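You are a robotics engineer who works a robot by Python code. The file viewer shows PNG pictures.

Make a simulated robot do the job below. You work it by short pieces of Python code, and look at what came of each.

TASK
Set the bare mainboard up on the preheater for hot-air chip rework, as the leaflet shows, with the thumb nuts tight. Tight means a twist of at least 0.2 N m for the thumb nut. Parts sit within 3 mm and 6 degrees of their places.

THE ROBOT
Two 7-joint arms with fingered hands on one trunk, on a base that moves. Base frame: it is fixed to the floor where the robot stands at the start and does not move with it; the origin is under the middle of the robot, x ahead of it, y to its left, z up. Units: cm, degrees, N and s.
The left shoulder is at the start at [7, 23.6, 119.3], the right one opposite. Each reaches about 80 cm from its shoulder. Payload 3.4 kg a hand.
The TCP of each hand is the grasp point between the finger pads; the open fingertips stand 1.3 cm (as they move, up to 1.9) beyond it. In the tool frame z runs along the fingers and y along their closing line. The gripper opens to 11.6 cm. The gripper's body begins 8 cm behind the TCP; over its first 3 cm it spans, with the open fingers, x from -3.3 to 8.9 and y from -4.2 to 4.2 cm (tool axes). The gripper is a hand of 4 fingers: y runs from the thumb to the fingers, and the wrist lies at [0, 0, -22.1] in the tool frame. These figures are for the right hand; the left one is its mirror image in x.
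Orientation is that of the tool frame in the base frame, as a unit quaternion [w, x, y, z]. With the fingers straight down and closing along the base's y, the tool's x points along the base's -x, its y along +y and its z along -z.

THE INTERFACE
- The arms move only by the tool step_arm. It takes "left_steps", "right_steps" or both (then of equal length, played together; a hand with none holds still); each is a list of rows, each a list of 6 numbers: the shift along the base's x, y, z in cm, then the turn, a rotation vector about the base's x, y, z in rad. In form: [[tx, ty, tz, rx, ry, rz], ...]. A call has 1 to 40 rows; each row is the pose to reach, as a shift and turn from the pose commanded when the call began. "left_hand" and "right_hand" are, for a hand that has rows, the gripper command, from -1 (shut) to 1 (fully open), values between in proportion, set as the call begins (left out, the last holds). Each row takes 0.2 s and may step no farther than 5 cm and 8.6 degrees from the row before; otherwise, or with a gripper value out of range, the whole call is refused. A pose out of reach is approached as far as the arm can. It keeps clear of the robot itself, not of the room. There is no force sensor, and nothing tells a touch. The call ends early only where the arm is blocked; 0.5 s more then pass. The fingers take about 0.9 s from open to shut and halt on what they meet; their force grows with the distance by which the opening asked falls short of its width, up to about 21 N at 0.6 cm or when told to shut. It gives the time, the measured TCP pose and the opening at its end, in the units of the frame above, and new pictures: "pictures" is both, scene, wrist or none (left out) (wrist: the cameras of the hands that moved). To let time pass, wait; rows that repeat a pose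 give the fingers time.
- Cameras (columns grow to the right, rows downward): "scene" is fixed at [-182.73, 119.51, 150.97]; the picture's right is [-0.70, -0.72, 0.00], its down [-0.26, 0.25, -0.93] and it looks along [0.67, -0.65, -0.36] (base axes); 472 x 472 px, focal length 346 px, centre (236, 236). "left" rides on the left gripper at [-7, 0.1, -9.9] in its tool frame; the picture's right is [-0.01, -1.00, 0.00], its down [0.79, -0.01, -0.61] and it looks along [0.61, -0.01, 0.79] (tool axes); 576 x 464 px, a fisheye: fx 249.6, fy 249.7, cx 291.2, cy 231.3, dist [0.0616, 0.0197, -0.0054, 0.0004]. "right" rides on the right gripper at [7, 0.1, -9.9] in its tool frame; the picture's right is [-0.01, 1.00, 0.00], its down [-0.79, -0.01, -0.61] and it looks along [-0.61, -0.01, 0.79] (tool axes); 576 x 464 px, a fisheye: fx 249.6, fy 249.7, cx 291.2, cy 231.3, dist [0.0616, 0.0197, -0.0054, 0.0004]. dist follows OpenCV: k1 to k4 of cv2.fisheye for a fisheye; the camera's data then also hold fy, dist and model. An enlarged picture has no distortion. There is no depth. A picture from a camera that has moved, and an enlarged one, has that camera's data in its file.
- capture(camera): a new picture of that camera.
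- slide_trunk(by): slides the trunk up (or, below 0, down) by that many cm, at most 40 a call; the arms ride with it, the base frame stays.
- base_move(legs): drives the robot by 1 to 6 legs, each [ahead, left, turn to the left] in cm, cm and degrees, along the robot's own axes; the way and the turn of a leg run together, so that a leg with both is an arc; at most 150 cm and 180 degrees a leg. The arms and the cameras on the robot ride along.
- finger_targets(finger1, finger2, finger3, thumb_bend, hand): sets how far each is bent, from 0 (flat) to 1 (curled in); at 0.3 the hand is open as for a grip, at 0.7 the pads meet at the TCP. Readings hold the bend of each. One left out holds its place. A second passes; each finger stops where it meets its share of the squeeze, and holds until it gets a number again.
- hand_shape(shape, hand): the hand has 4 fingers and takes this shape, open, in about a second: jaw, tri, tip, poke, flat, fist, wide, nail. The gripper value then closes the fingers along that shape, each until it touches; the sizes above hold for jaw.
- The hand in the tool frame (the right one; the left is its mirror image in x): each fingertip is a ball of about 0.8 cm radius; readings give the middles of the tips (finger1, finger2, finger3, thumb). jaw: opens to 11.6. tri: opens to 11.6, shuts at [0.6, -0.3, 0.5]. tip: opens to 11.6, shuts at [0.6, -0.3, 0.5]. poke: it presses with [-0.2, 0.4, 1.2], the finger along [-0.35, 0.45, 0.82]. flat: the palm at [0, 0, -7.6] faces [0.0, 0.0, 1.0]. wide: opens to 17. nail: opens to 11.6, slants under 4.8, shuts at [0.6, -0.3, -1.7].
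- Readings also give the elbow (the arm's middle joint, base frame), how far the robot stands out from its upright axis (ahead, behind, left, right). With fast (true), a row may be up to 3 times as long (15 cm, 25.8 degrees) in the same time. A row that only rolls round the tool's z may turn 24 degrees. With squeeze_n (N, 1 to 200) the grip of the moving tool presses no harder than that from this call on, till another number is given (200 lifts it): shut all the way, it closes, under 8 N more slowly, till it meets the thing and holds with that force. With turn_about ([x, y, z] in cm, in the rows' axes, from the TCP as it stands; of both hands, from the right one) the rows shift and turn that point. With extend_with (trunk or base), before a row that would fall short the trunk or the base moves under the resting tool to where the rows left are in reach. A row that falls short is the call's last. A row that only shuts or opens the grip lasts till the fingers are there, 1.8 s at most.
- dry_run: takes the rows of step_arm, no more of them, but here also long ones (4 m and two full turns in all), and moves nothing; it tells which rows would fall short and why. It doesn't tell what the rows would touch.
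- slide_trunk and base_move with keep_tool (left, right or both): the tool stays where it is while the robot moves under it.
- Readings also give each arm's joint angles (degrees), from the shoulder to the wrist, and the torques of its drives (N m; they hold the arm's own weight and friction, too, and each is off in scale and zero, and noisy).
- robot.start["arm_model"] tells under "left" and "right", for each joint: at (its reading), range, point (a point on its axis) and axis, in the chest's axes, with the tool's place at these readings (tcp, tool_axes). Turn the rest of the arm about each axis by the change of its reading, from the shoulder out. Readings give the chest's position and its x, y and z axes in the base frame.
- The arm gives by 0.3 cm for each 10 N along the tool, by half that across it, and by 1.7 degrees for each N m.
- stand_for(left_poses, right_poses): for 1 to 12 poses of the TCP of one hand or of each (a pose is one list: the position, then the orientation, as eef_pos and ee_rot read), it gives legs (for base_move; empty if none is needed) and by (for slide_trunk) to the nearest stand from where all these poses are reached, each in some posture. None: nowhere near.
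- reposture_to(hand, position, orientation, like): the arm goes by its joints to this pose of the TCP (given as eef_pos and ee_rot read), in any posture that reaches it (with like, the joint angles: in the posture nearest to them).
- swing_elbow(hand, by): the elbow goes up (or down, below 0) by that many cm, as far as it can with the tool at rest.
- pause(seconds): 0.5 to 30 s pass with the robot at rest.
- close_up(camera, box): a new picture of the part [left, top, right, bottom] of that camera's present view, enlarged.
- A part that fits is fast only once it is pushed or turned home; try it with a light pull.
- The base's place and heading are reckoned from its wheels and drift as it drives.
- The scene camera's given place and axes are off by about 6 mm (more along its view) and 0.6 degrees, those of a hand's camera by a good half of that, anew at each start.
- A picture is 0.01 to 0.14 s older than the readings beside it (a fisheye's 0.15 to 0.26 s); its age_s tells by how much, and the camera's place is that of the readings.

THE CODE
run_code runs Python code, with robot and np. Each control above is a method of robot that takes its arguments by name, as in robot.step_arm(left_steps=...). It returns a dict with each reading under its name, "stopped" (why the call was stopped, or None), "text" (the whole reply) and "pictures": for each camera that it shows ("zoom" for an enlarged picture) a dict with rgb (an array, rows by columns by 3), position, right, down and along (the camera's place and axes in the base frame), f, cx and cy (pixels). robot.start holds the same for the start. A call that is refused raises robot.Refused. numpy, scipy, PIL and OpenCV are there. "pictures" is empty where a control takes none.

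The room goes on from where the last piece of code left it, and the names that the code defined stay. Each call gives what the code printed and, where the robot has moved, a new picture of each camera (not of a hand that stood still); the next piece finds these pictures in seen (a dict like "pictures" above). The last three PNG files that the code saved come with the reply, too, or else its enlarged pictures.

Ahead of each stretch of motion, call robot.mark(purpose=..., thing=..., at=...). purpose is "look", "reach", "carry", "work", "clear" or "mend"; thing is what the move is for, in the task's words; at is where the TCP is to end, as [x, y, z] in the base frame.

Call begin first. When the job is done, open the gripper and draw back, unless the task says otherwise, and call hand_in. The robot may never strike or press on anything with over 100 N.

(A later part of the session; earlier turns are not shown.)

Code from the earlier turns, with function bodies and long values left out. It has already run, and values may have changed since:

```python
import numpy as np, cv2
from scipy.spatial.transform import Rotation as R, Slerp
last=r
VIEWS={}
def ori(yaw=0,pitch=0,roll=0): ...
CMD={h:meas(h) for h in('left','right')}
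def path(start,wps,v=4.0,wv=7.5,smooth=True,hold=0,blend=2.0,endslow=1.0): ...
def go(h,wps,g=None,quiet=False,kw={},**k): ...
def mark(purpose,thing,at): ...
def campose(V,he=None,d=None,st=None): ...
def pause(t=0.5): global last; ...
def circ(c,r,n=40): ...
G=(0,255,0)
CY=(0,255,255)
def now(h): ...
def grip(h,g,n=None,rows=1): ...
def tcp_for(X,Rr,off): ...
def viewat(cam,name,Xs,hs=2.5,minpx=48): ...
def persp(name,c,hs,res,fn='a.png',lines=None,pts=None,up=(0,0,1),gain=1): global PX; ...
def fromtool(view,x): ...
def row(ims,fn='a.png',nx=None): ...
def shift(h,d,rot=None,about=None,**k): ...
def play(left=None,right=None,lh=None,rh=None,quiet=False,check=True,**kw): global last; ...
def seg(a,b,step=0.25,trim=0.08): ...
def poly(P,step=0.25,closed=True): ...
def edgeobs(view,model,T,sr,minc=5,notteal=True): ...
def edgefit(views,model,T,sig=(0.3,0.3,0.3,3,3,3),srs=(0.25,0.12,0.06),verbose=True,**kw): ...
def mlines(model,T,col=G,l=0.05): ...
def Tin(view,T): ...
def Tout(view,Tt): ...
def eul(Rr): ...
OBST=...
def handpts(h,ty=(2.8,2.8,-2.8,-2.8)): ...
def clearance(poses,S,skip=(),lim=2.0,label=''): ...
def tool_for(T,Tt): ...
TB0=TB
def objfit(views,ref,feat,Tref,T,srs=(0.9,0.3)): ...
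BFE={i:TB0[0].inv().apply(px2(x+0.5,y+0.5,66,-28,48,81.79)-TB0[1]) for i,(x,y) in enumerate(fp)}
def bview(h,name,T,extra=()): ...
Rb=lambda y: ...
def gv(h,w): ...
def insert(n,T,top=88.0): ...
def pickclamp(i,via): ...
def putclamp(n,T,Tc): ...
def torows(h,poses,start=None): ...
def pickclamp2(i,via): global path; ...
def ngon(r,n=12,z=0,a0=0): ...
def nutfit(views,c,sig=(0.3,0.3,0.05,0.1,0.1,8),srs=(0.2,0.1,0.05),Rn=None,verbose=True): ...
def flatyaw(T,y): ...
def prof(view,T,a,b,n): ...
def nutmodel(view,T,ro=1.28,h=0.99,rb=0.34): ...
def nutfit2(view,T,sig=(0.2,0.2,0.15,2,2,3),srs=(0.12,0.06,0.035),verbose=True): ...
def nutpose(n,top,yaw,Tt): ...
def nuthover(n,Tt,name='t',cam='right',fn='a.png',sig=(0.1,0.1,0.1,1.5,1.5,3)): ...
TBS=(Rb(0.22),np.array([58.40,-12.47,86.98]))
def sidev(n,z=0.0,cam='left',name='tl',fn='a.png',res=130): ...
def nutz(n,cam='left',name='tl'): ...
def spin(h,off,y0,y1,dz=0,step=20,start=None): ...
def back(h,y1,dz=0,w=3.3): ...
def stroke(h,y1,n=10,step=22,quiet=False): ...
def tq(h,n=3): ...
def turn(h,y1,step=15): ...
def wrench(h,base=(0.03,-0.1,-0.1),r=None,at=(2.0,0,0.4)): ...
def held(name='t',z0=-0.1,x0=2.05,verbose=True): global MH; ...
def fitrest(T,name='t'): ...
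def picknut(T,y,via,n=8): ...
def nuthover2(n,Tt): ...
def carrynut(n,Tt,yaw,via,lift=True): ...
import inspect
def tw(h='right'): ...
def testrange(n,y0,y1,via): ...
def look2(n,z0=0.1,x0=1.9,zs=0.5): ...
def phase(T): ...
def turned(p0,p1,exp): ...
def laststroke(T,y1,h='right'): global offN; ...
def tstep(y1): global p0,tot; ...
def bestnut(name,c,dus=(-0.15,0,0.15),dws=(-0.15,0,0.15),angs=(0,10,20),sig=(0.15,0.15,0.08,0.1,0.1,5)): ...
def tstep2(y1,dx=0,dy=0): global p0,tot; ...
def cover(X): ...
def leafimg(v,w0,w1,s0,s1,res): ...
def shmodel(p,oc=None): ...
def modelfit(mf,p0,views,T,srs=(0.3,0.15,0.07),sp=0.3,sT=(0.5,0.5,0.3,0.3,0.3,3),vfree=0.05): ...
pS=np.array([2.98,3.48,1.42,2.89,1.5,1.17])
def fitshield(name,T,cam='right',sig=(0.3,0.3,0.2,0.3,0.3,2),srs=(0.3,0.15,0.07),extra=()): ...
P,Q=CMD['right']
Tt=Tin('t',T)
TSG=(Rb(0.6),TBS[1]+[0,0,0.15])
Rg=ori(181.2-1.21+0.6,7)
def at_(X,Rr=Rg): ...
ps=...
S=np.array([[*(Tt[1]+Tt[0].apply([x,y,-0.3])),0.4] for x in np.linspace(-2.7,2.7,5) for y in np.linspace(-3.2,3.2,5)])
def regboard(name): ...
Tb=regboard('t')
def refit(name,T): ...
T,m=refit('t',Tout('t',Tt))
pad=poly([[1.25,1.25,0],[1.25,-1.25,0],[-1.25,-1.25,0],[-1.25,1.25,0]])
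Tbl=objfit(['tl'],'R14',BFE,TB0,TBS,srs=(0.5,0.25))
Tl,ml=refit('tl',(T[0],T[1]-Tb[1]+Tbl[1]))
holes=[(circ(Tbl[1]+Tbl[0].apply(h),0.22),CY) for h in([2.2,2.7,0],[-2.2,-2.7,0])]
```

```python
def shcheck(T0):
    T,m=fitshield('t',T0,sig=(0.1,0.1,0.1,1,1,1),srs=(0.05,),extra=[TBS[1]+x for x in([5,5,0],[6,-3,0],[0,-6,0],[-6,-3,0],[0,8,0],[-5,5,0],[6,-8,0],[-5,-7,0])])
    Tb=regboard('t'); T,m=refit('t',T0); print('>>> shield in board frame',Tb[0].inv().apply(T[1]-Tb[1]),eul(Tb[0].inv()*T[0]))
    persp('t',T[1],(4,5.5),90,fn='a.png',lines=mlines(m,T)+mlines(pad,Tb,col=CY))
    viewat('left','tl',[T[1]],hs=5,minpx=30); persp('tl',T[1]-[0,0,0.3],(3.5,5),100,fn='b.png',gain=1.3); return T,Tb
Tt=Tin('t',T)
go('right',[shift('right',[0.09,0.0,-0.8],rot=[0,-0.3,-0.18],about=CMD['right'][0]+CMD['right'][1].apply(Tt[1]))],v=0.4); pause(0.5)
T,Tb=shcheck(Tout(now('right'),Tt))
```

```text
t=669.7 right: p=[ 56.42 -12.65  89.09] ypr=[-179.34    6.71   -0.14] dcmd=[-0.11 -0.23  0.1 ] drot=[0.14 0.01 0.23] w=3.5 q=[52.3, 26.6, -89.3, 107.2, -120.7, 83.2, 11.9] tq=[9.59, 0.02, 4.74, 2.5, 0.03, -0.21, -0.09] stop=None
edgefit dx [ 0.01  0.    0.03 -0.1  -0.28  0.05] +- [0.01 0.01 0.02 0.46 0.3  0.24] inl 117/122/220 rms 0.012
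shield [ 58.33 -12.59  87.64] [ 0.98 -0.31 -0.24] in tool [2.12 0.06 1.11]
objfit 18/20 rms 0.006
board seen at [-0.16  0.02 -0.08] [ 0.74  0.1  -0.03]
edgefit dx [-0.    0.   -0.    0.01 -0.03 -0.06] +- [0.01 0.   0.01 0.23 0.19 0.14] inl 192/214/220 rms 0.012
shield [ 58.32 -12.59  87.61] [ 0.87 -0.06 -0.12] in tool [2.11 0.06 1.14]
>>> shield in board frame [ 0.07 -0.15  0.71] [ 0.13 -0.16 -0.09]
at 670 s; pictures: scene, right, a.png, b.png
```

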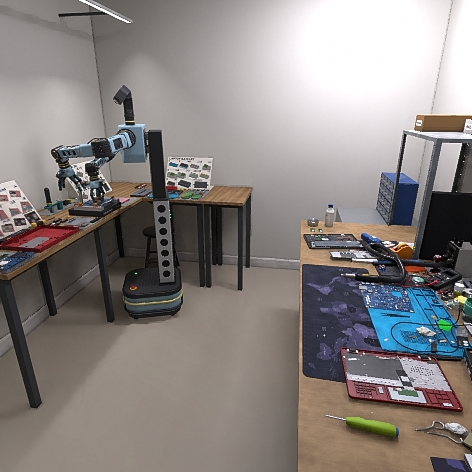

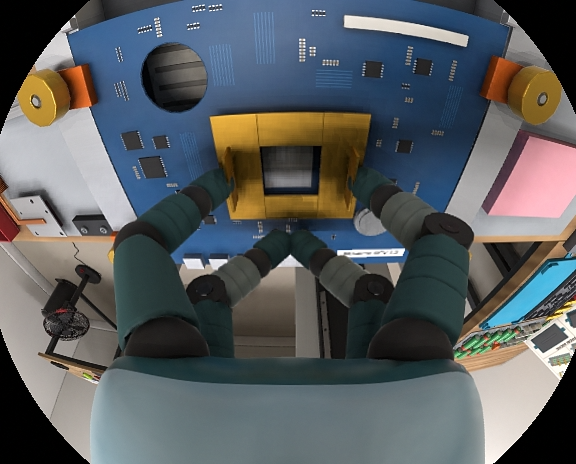

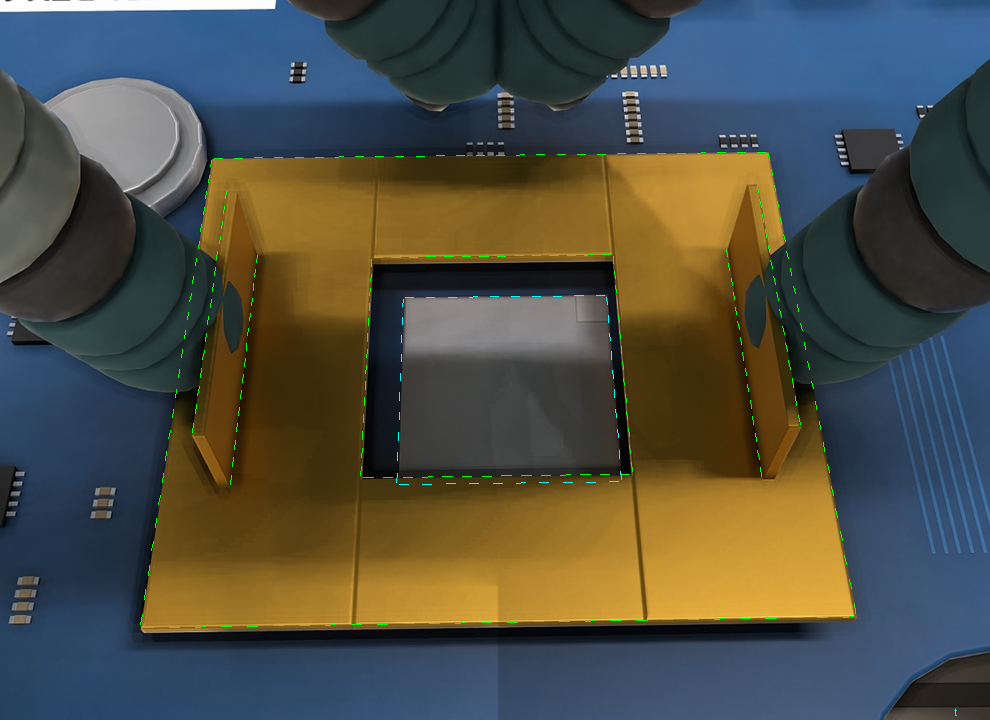

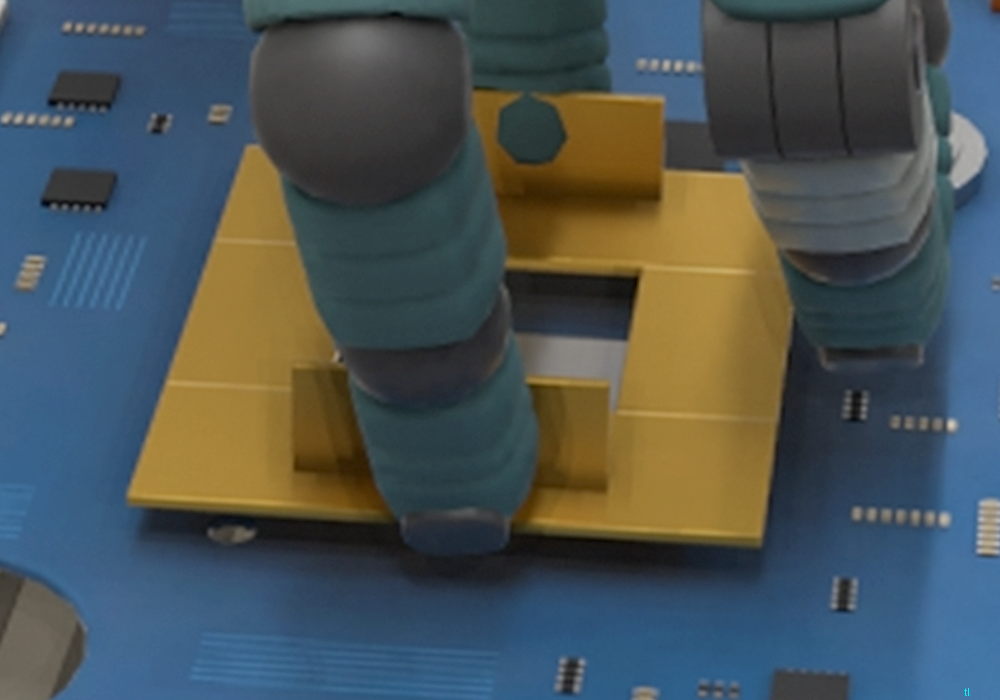

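```python
go('right',[shift('right',[-0.05,0.13,-0.1]),shift('right',[-0.05,0.13,-0.32])],v=0.2,blend=0.05); pause(0.5)
T,Tb=shcheck(Tout(now('right'),Tt)); wrench('right')
```

```text
t=671.3 right: p=[ 56.42 -12.47  88.78] ypr=[-179.34    6.71   -0.14] dcmd=[-0.06 -0.19  0.11] drot=[0.14 0.01 0.23] w=3.46 q=[52.0, 26.1, -89.6, 106.3, -121.0, 82.8, 11.7] tq=[9.69, -0.85, 5.0, 2.48, 0.03, -0.21, -0.11] stop=None
edgefit dx [ 0.01  0.    0.03 -0.2   0.69 -0.01] +- [0.01 0.01 0.02 0.43 0.31 0.27] inl 78/91/220 rms 0.011
shield [ 58.51 -12.3   87.42] [ 0.81  0.64 -0.34] in tool [2.12 0.06 1.1 ]
objfit 18/18 rms 0.009
board seen at [0.03 0.14 0.06] [ 0.63  0.04 -0.04]
edgefit dx [-0.02  0.   -0.   -0.06  0.92 -0.1 ] +- [0.01 0.   0.01 0.23 0.19 0.13] inl 201/214/220 rms 0.011
shield [ 58.48 -12.3   87.39] [ 0.72  0.87 -0.2 ] in tool [2.1  0.07 1.14]
>>> shield in board frame [0.05 0.03 0.35] [ 0.09  0.83 -0.16]
hand on nut: Fx -0.2 Fy 0.1 N, twist -0.032 Nm
at 672 s; pictures: scene, right, a.png, b.png
```

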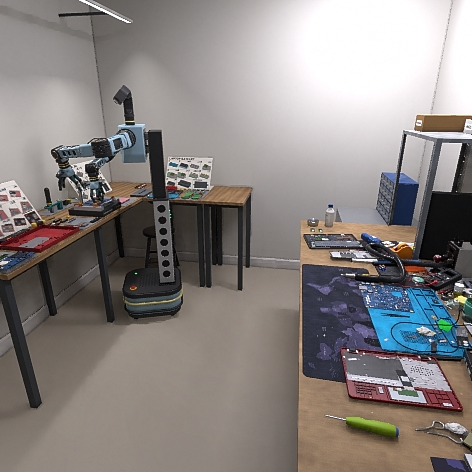

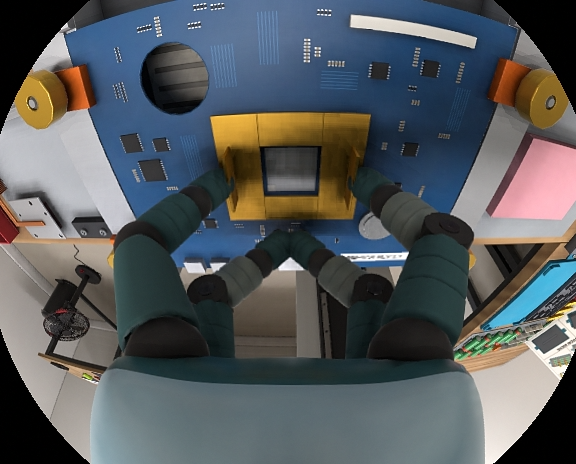

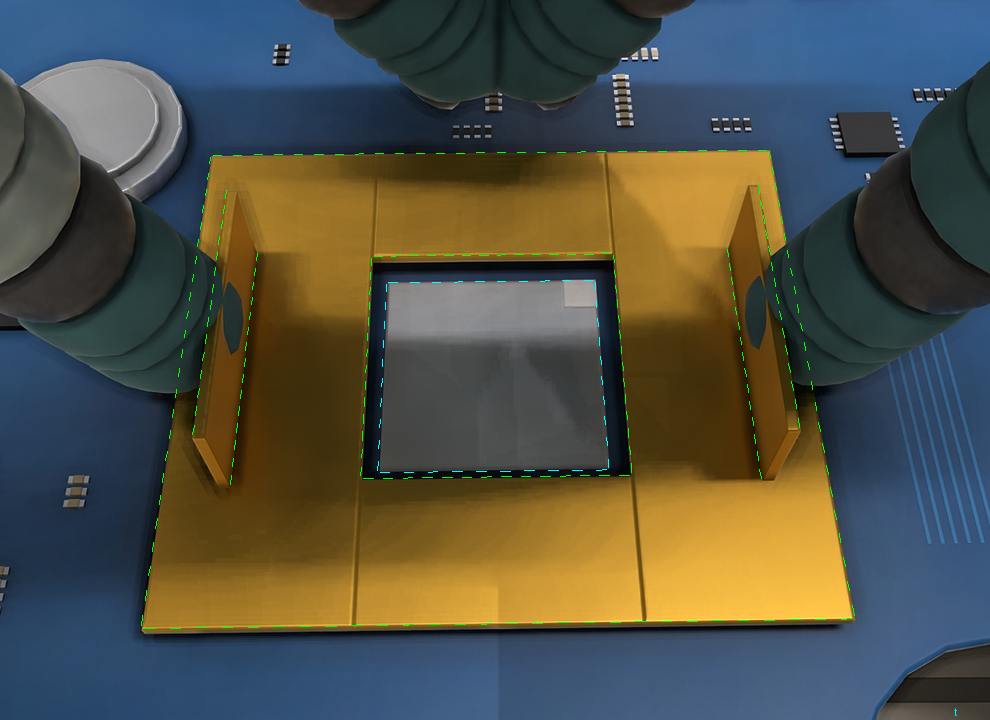

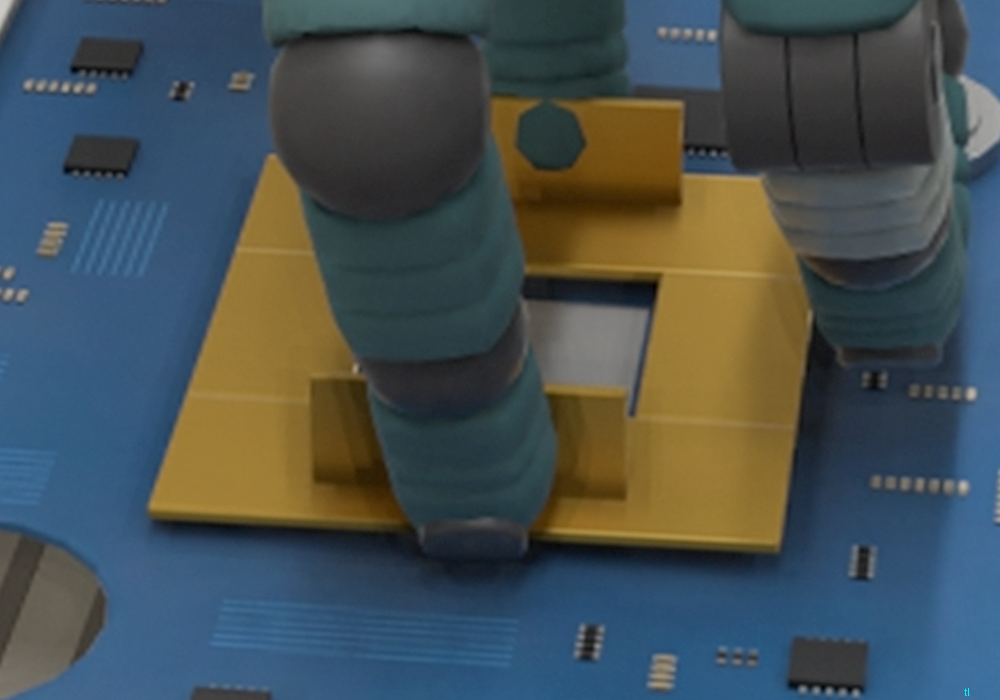

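```python
go('right',[shift('right',[-0.06,-0.04,-0.03]),shift('right',[-0.06,-0.04,-0.28])],v=0.15,blend=0.03); pause(0.5)
T,Tb=shcheck(Tout(now('right'),Tt)); wrench('right')
```

```text
t=672.9 right: p=[ 56.38 -12.49  88.6 ] ypr=[-179.35    6.64    0.  ] dcmd=[-0.04 -0.16  0.21] drot=[-0.   -0.07  0.24] w=3.46 q=[51.8, 26.0, -89.7, 106.2, -121.3, 82.5, 11.8] tq=[8.87, -0.6, 3.73, 2.68, 0.18, -0.16, -0.04] stop=None
edgefit dx [ 0.01 -0.    0.03 -0.08 -0.26 -0.02] +- [0.01 0.01 0.02 0.47 0.35 0.29] inl 78/79/220 rms 0.009
shield [ 58.41 -12.4   87.05] [ 0.86 -0.5  -0.14] in tool [2.12 0.07 1.1 ]
objfit 18/19 rms 0.006
board seen at [ 0.03  0.04 -0.14] [ 0.7  -0.01  0.05]
edgefit dx [-0.   -0.   -0.   -0.02  0.1  -0.08] +- [0.01 0.   0.01 0.23 0.18 0.12] inl 204/213/220 rms 0.010
shield [ 58.39 -12.41  87.02] [ 0.81 -0.14 -0.07] in tool [2.11 0.07 1.14]
>>> shield in board frame [-0.04  0.03  0.18] [ 0.1  -0.13 -0.11]
hand on nut: Fx -0.7 Fy -0.3 N, twist -0.035 Nm
at 673 s; pictures: scene, a.png, b.png
```

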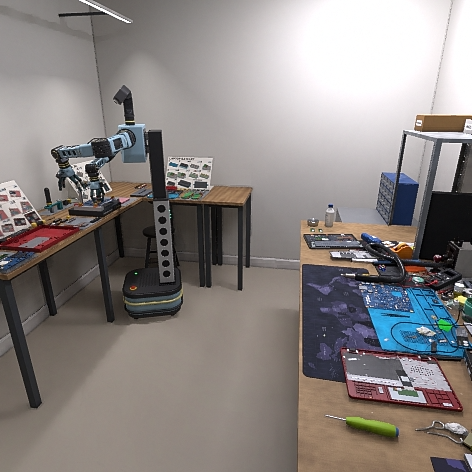

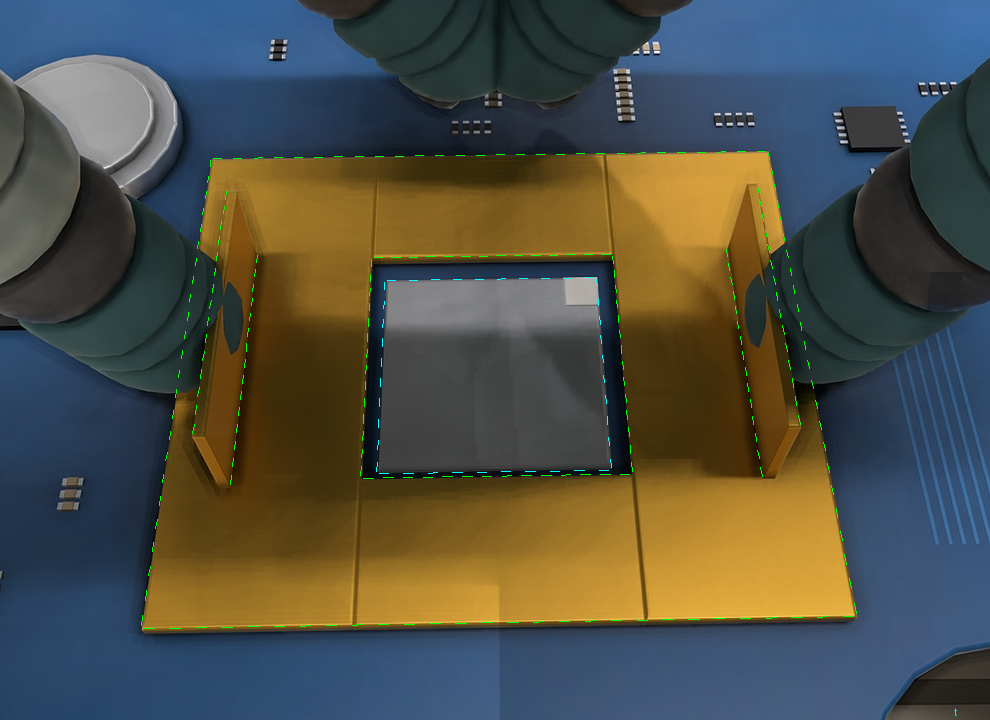

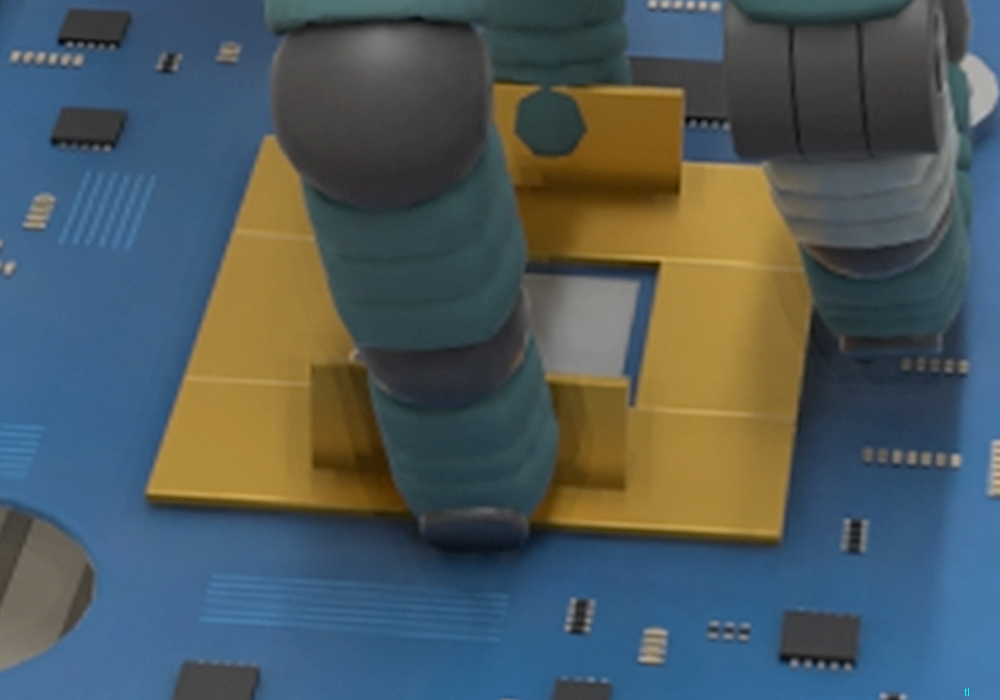

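```python
TSH=(Rb(0.7),TBS[1]+[-0.04,0.03,0.16])
def chipmodel(p,oc=None):
    c,d,hd,t=p[:4]
    m=poly([[c,c,0],[c,-c,0],[-c,-c,0],[-c,c,0]],0.15)+poly([[d,d,hd],[d,-d,hd],[-d,-d,hd],[-d,d,hd]],0.15)
    if oc is not None:
        L=np.linalg.norm(oc)
        for ax in(0,1):
            for sg in(1,-1):
                if oc[ax]*sg-c>0.25*L:
                    a=np.array([0,0,-t]); a[ax]=sg*c; b=a.copy(); a[1-ax]=-c; b[1-ax]=c; m+=seg(a,b,0.15)
    return m
TC0=(R.from_euler('y',-35,degrees=True),np.array([68.05,-40.3,81.1]))
vs=['R23','R13','R11','R17','R22','R5']
row([persp(v,TC0[1],(2.3,2.6),110,fn=None,gain=1.3,lines=mlines(chipmodel([1.3,1.0,0.1,0.18]),TC0)) for v in vs],nx=3)
```

```text
at 673 s; pictures: a.png
```

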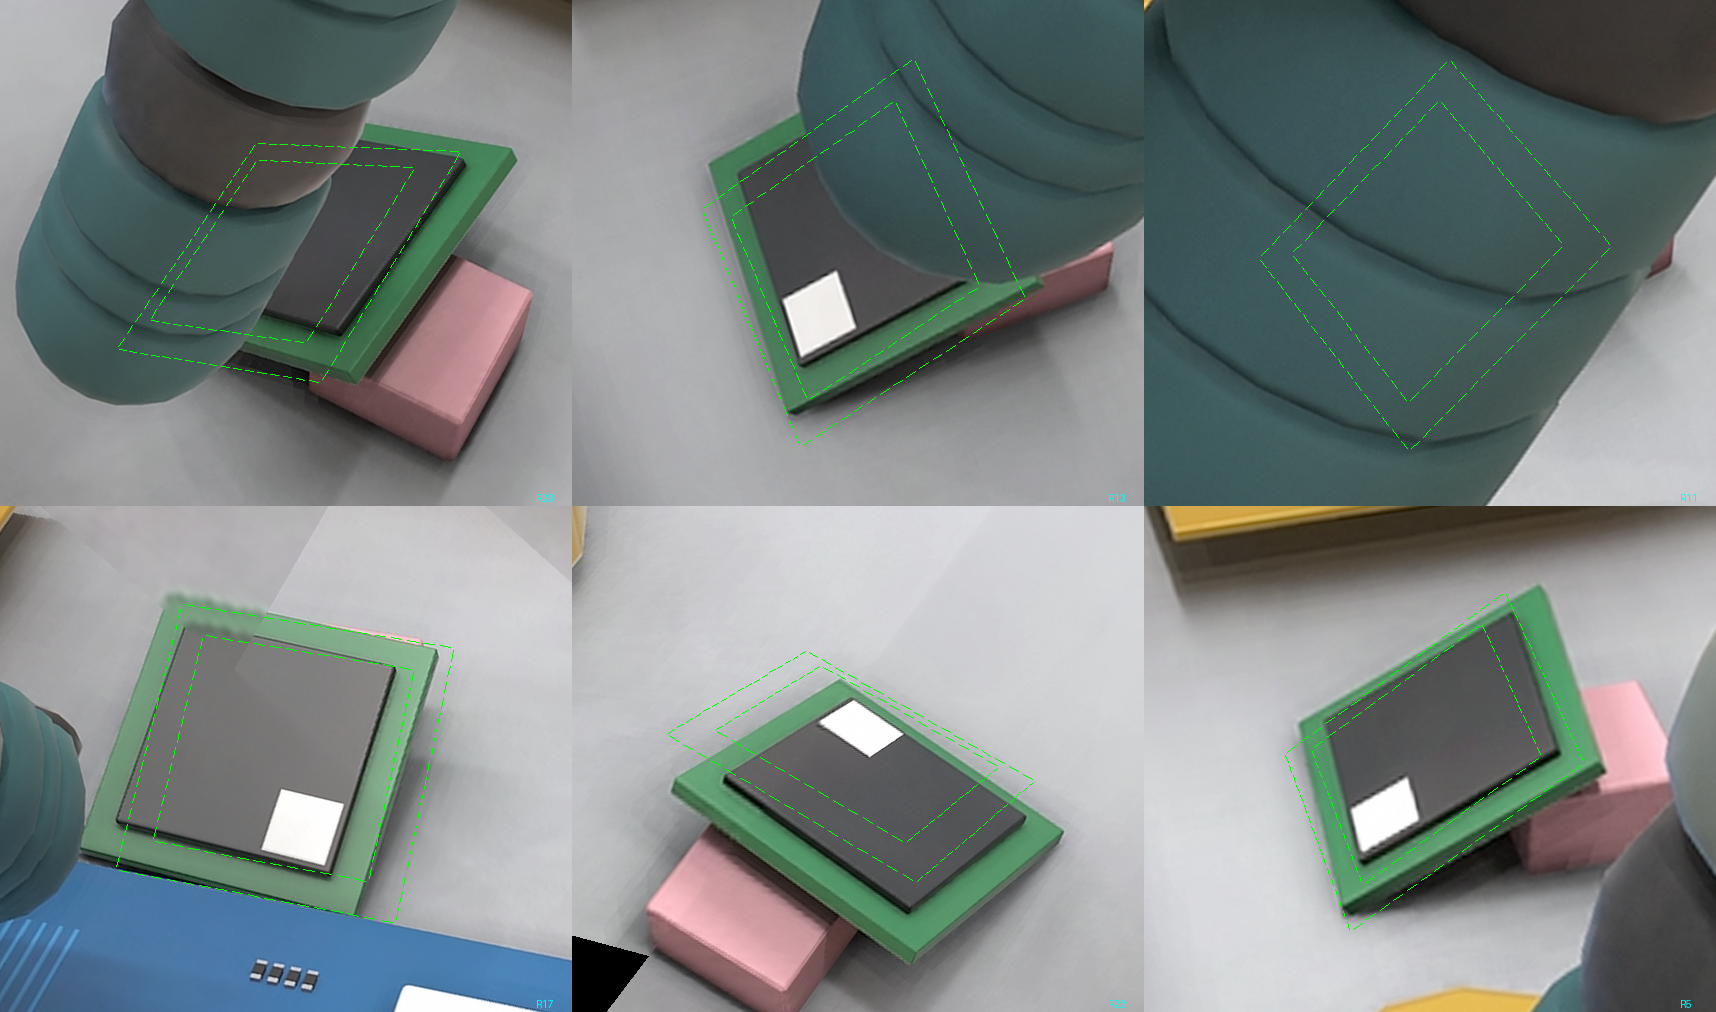

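```python
src=inspect.getsource(edgeobs).replace("if notteal: ok&=((b[...,1]+b[...,2]-2*b[...,0])/(b.sum(-1)+30)).max(1)<0.17",
 "if notteal: sm=b.sum(-1)+30; ok&=((((b[...,1]+b[...,2]-2*b[...,0])/sm)>0.17)&(np.abs(b[...,1]-b[...,2])/sm<0.045)).sum(1)<5")
exec(src)
vs=['R23','R13','R17','R22','R5']
TC0=(R.from_euler('ZY',[-1,-35],degrees=True),np.array([68.3,-40.1,81.15]))
pC,TC0,dv=modelfit(chipmodel,[1.3,1.02,0.1,0.16],vs,TC0,srs=(0.12,0.08,0.05,0.04),sp=0.05,sT=(0.3,0.3,0.3,3,3,3),vfree=0.06)
row([persp(v,TC0[1],(2.3,2.6),110,fn=None,gain=1.3,lines=mlines(chipmodel(pC,TC0[0].inv().apply(campose(VIEWS[v])[0]-TC0[1])),(TC0[0],TC0[1]+d),col=(255,0,0),l=0.03)) for v,d in zip(vs,dv)],nx=3)
print(TC0[1]+TC0[0].apply([[-pC[0],0,-pC[3]],[pC[0],0,0]]))
```

```text
p [1.32 1.05 0.07 0.16] T [ 68.28 -40.07  81.19] [ -4.63 -29.8    0.74] inl [(94, 101), (83, 90), (85, 86), (91, 121), (115, 137)] dv [[-0.03, 0.06, 0.04], [-0.06, 0.0, 0.01], [0.06, 0.04, 0.05], [0.08, -0.05, -0.04], [-0.06, -0.05, -0.06]]
[[ 67.22 -39.98  80.39]
 [ 69.42 -40.16  81.84]]
at 673 s; pictures: a.png
```

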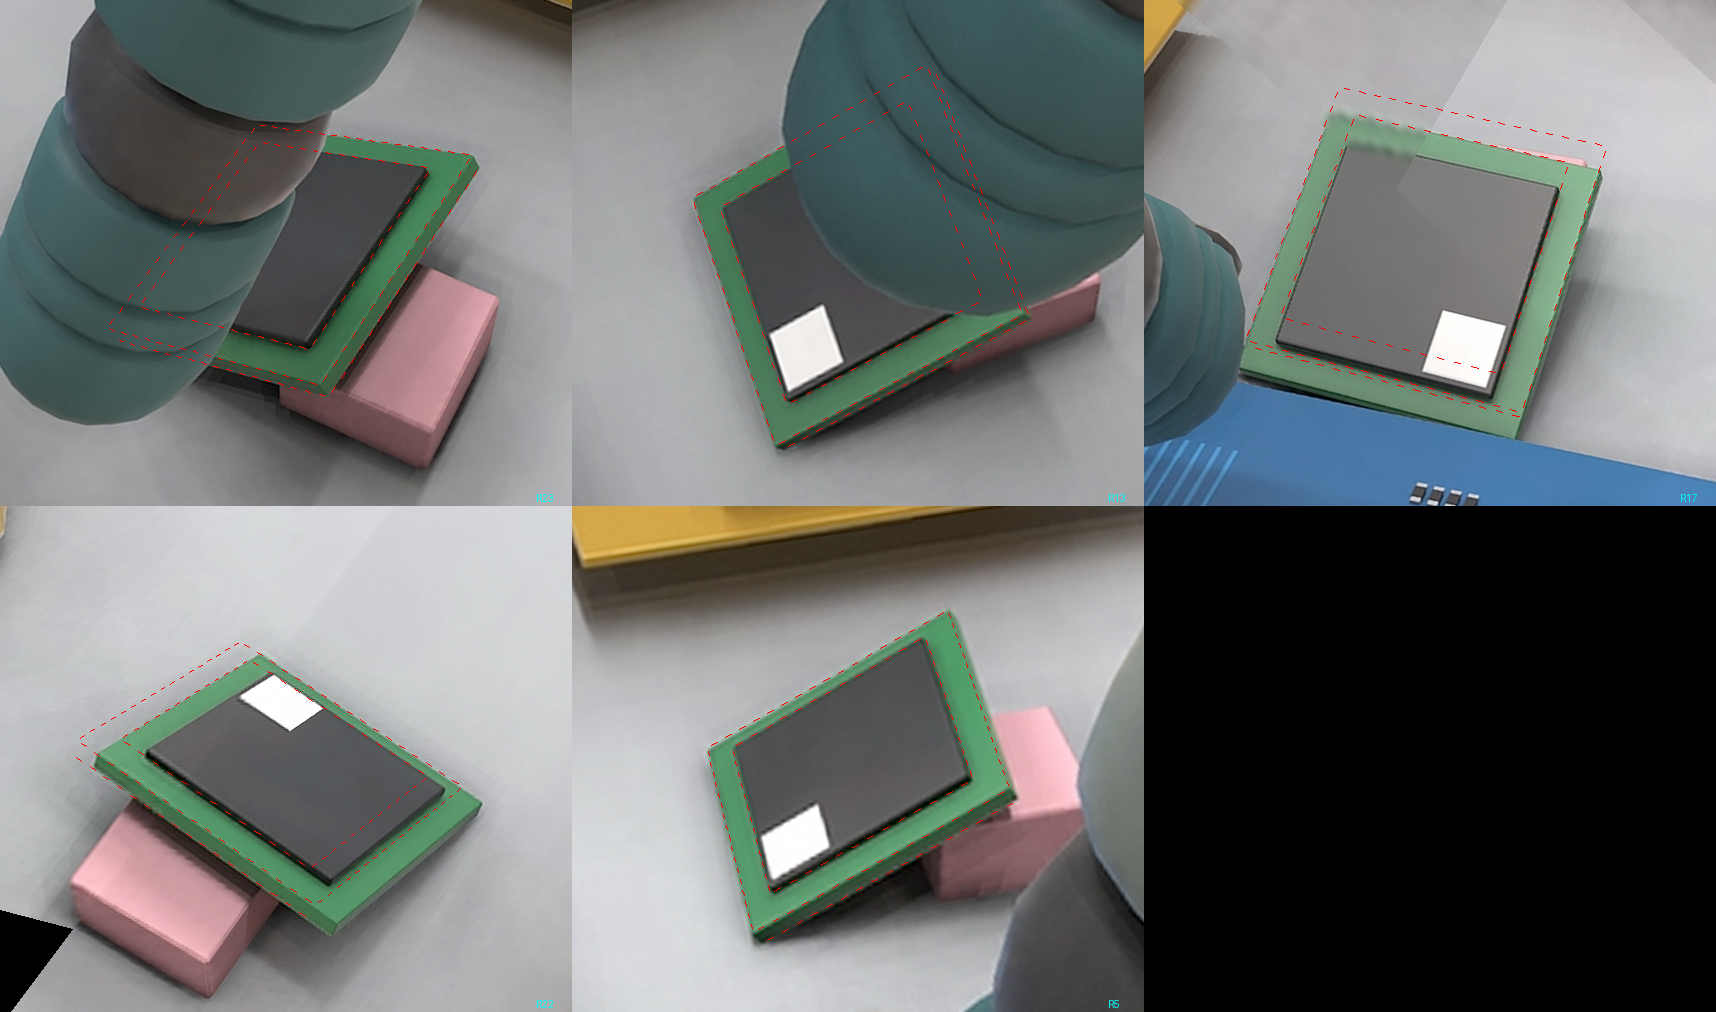

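```python
TC0=(R.from_euler('ZY',[-4.6,-29.8],degrees=True),np.array([68.3,-40.08,81.02]))
pC,TC0,dv=modelfit(chipmodel,[1.32,1.05,0.07,0.16],vs,TC0,srs=(0.1,0.07,0.05,0.04),sp=0.05,sT=(0.3,0.3,0.3,3,3,3),vfree=0.1)
row([persp(v,TC0[1],(2.3,2.6),110,fn=None,gain=1.3,lines=mlines(chipmodel(pC,TC0[0].inv().apply(campose(VIEWS[v])[0]-TC0[1])),(TC0[0],TC0[1]+d),col=(255,0,0),l=0.03)) for v,d in zip(vs,dv)],nx=3)
print(TC0[1]+TC0[0].apply([[-pC[0],0,-pC[3]],[pC[0],0,0]]))
```

```text
p [1.33 1.03 0.12 0.18] T [ 68.26 -40.05  81.04] [ -4.49 -29.83   0.  ] inl [(62, 87), (86, 90), (116, 119), (100, 117), (116, 136)] dv [[0.04, 0.02, -0.0], [-0.02, 0.04, 0.04], [-0.03, 0.08, -0.01], [0.02, -0.12, -0.08], [-0.01, -0.01, 0.06]]
[[ 67.2  -39.97  80.23]
 [ 69.42 -40.14  81.71]]
at 673 s; pictures: a.png
```

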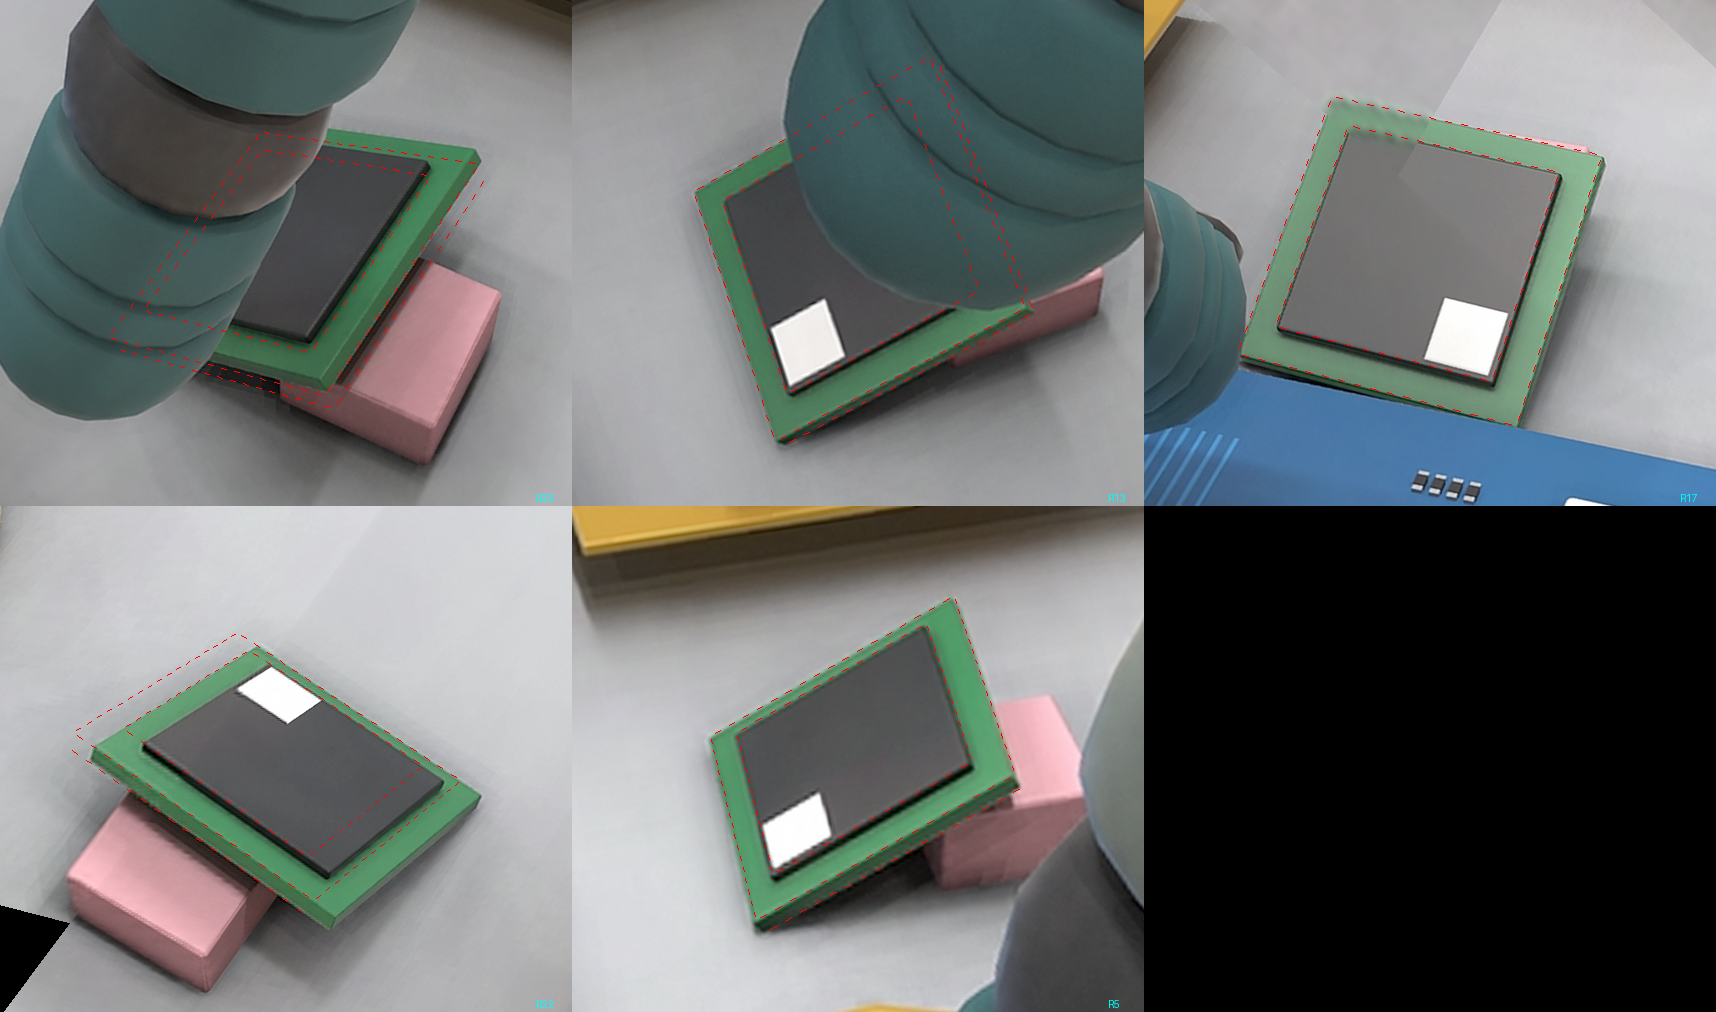

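```python
pC=np.array([1.33,1.04,0.1,0.17]); PINC=np.array([-1.88,0,0.4]); GC=np.array([0.87,0,-0.03])
RgC=ori(175.5,-12); gC=tcp_for(TC0[1]+TC0[0].apply(GC),RgC,PINC); print(gC)
P,Q=CMD['right']
ps=path(CMD['right'],[(P+[0,0,4.0],Q),([63,-24,92.8],ori(179,0)),([69,-36,90],ori(177,-8)),(gC+[0,0,4.5],RgC),(gC+[0,0,2.2],RgC)],v=3.2,blend=1.5,endslow=1.5)
OBST['shield']=([55.4,-16,87],[61.4,-9,88.3])
cl=clearance(ps[3:]+[(gC,RgC)],handpts('right',(4.2,4.2,-4.2,-4.2)),lim=2)
# placing pose
Rp=ori(90.7,-17); gp=tcp_for(TSH[1]+[0,-0.45,1.25],Rp,PINC)
t=robot.dry_run(right_steps=torows('right',ps[::2]+[(gC,RgC),(gC+[0,0,10],RgC),(np.array([64,-25,93]),ori(130,-15)),(gp+[0,0,4],Rp),(gp,Rp)]))['text']; print(t[:300])
assert 'every row' in t and min(v[0] for k,v in cl.items() if k!='table')>0.9
mark('clear','shield',P+[0,0,4])
grip('right',gv('right',6.8)); pause(0.5)
T,Tb=shcheck(T)
```

```text
[ 70.78 -40.25  82.23]
 clearances (cm,row): {'sFR': (1.42, 4), 'nFR': (1.36, 5), 'table': (0.5, 12)}
every row is in reach
right fingertips at the last pose, as now bent (base frame): [[54.4, 18.2, 89.6], [54.8, 23.0, 88.6], [55.5, 23.5, 88.6], [59.9, 22.3, 89.5]]
grip 5.88 [[1.9, 3.89, 0.51], [-1.91, 3.59, 0.51], [-1.91, -3.59, 0.43], [1.82, -3.86, 0.5]] [0.49, 0.51, 0.51, 0.49] None
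edgefit dx [-0.    0.04 -0.06  0.06  0.13  0.  ] +- [0.01 0.   0.01 0.22 0.18 0.12] inl 205/214/220 rms 0.008
shield [ 58.39 -12.37  86.96] [ 0.81 -0.   -0.  ] in tool [2.1  0.05 1.21]
objfit 20/20 rms 0.011
board seen at [ 0.03  0.08 -0.14] [0.71 0.05 0.09]
edgefit dx [-0.01  0.04 -0.07  0.07  0.21  0.  ] +- [0.01 0.   0.01 0.22 0.18 0.12] inl 211/218/220 rms 0.009
shield [ 58.38 -12.37  86.95] [0.81 0.07 0.  ] in tool [2.1  0.05 1.22]
>>> shield in board frame [-0.05  0.03  0.11] [ 0.1   0.02 -0.09]
at 676 s; pictures: scene, right, a.png, b.png
```

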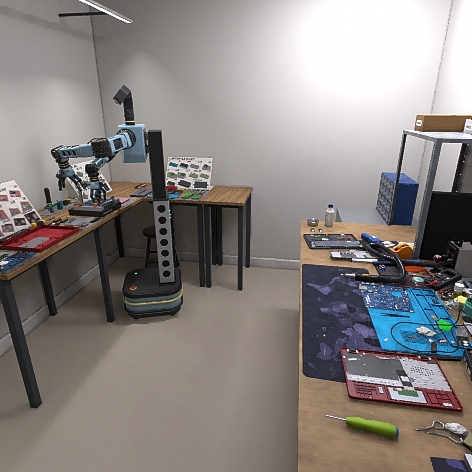

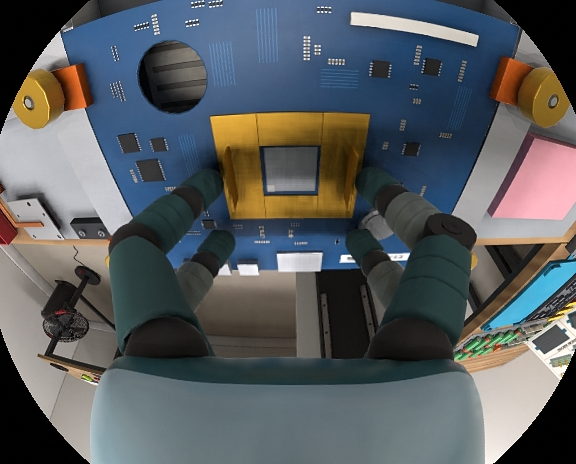

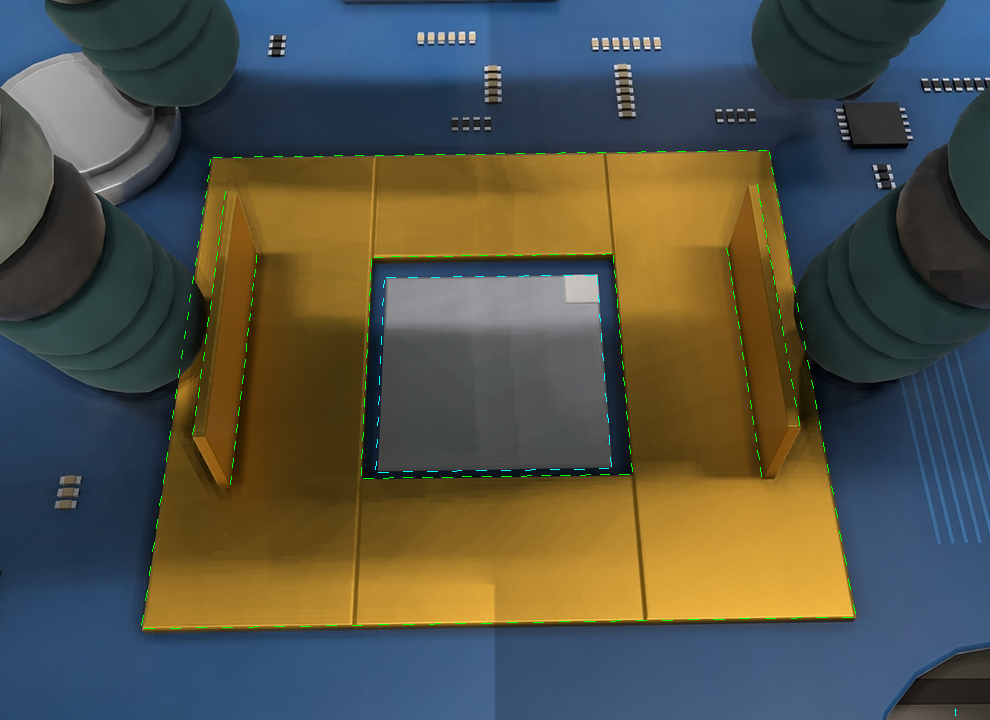

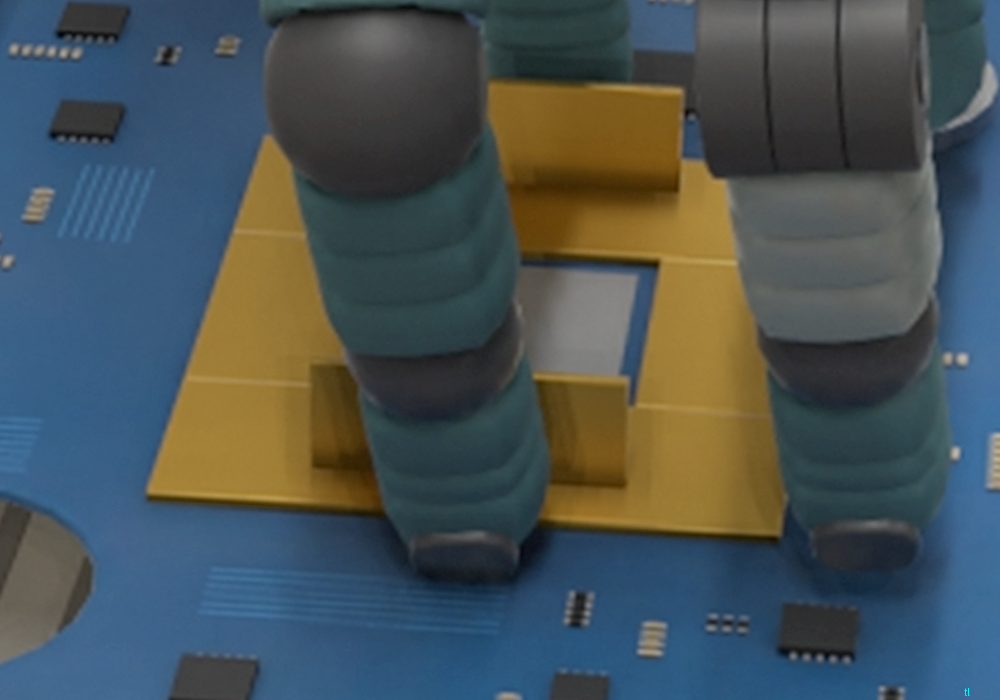

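```python
TSH=(Rb(0.8),TBS[1]+[-0.05,0.03,0.115])
mark('reach','chip',gC)
play(right=ps); pause(0.5)
def bestfit(name,mf,T0,offs,sig,srs=(0.1,0.06,0.04),**kw):
    best=None
    for d in offs:
        T=(T0[0],T0[1]+np.array(d,float)); m=mf(T[0].inv().apply(campose(VIEWS[name])[0]-T[1])); T=edgefit(name,m,T,sig=sig,srs=srs,verbose=False,**kw)
        Y_=T[0].apply([k[0] for k in m])+T[1]; ok,o_,N,Y=edgeobs(name,m,T,0.04,**kw); sc=(ok&(np.abs(((Y_-o_)*N).sum(1))<0.015)).sum()
        if best is None or sc>best[0]: best=(sc,T,m)
    sc,T,m=best; print('fit score',sc,'/',len(m),T[1],eul(T[0]),'in tool',Tin(name,T)[1] if VIEWS[name]['cam']!='scene' else ''); return T,m
def offs2(a,n=3): return [[x,y,0] for x in np.linspace(-a,a,n) for y in np.linspace(-a,a,n)]
viewat('right','t',[TC0[1]],hs=2.2,minpx=30)
T,m=bestfit('t',lambda oc:chipmodel(pC,oc),TC0,offs2(0.2),(0.15,0.15,0.08,0.5,0.5,1))
persp('t',T[1],(2.2,3.2),150,fn='a.png',gain=1.3,lines=mlines(m,T,col=(255,0,0),l=0.03))
```

```text
t=679.8 right: p=[ 70.84 -40.48  84.35] ypr=[175.85 -11.99   0.15] dcmd=[ 0.06 -0.23 -0.08] drot=[-0.15  0.02  0.32] w=6.75 q=[43.6, 75.5, -90.6, 115.9, -139.3, 54.2, -5.0] tq=[5.89, 6.08, 4.23, 1.87, -0.16, -0.15, -0.11] stop=None
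fit score 131 / 137 [ 68.18 -40.01  81.06] [ -4.44 -29.84   0.04] in tool [-3.17 -0.22  2.67]
at 680 s; pictures: scene, right, a.png
```

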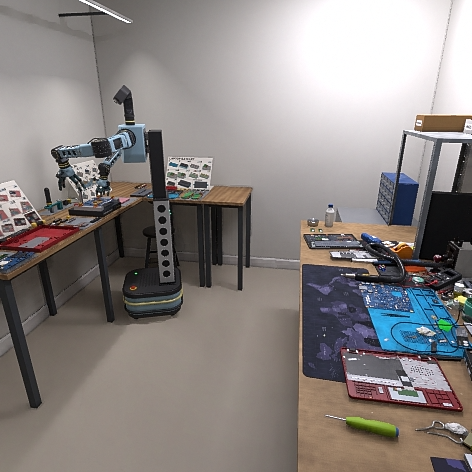

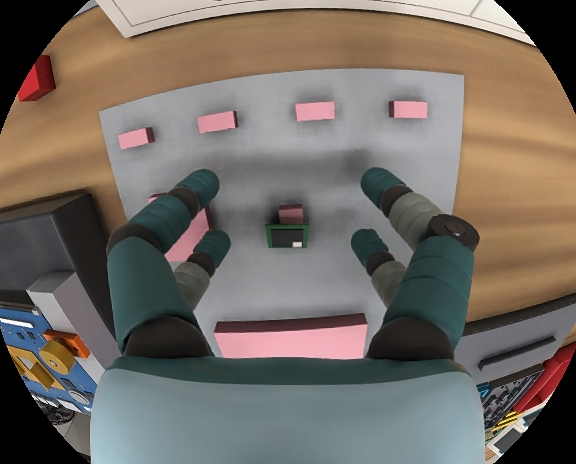

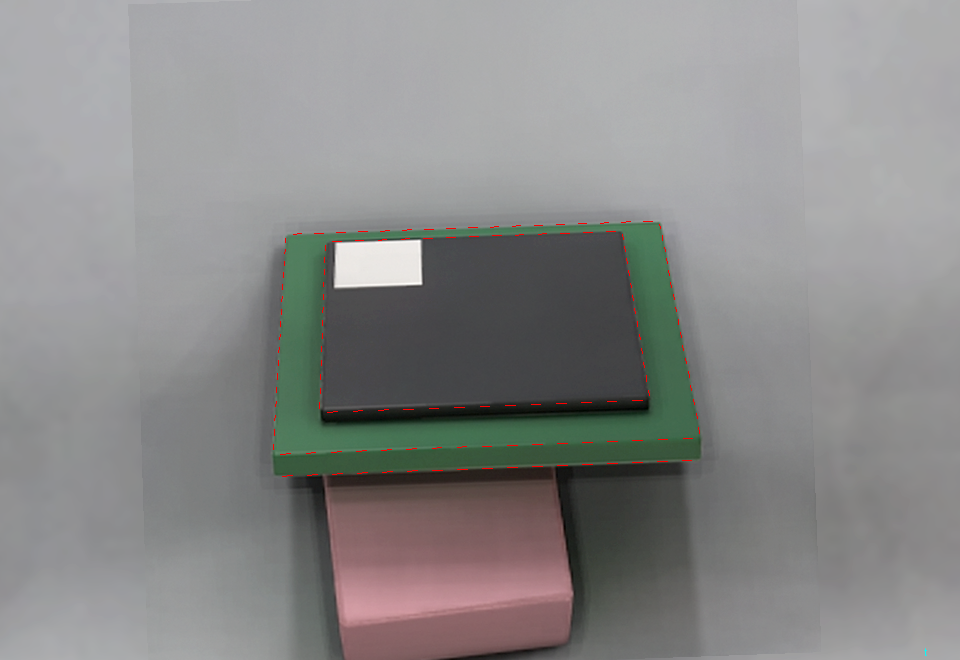

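```python
P,Q=CMD['right']; Tt=Tin('t',T); X=P+Q.apply(Tt[1]+Tt[0].apply(GC)); RgC=ori(175.3,-12); PINC=np.array([-1.88,0,0.38]); g=X-RgC.apply(PINC)
go('right',[(g+[0,0,1.2],RgC),(g,RgC)],g=gv('right',3.7),v=0.8,blend=0.5,endslow=1.5); pause(0.5)
def chiplook(T0,offs=offs2(0.15),sig=(0.15,0.15,0.08,0.5,0.5,1),left=False):
    viewat('right','t',[T0[1]],hs=2.4,minpx=30)
    T,m=bestfit('t',lambda oc:chipmodel(pC,oc),T0,offs,sig)
    tp=np.array(last['right_fingertips']); tb=fromtool('t',tp[1:3]); print('tips in chip frame',T[0].inv().apply(tb-T[1]),'z',tb[:,2])
    persp('t',T[1],(2.2,3.4),150,fn='a.png',gain=1.3,lines=mlines(m,T,col=(255,0,0),l=0.03)); return T
T=chiplook(T); print(Tin('t',(T[0],T[1]+T[0].apply(GC)))[1])
```

```text
t=681.8 right: p=[ 70.77 -40.33  82.37] ypr=[175.27 -11.86   0.17] dcmd=[-0.02 -0.28  0.04] drot=[-0.16  0.15 -0.07] w=3.59 q=[44.8, 72.6, -94.4, 112.3, -141.0, 52.1, -2.7] tq=[6.18, 4.7, 4.4, 1.55, -0.15, -0.16, -0.12] stop=None
fit score 130 / 137 [ 68.32 -39.97  81.05] [ -4.43 -29.8    0.08] in tool [-2.69 -0.05  0.77]
tips in chip frame [[ 0.79 -2.67  0.01]
 [ 0.9   2.57  0.04]] z [81.44 81.54]
[-1.86 -0.05  0.53]
at 682 s; pictures: scene, right, a.png
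```

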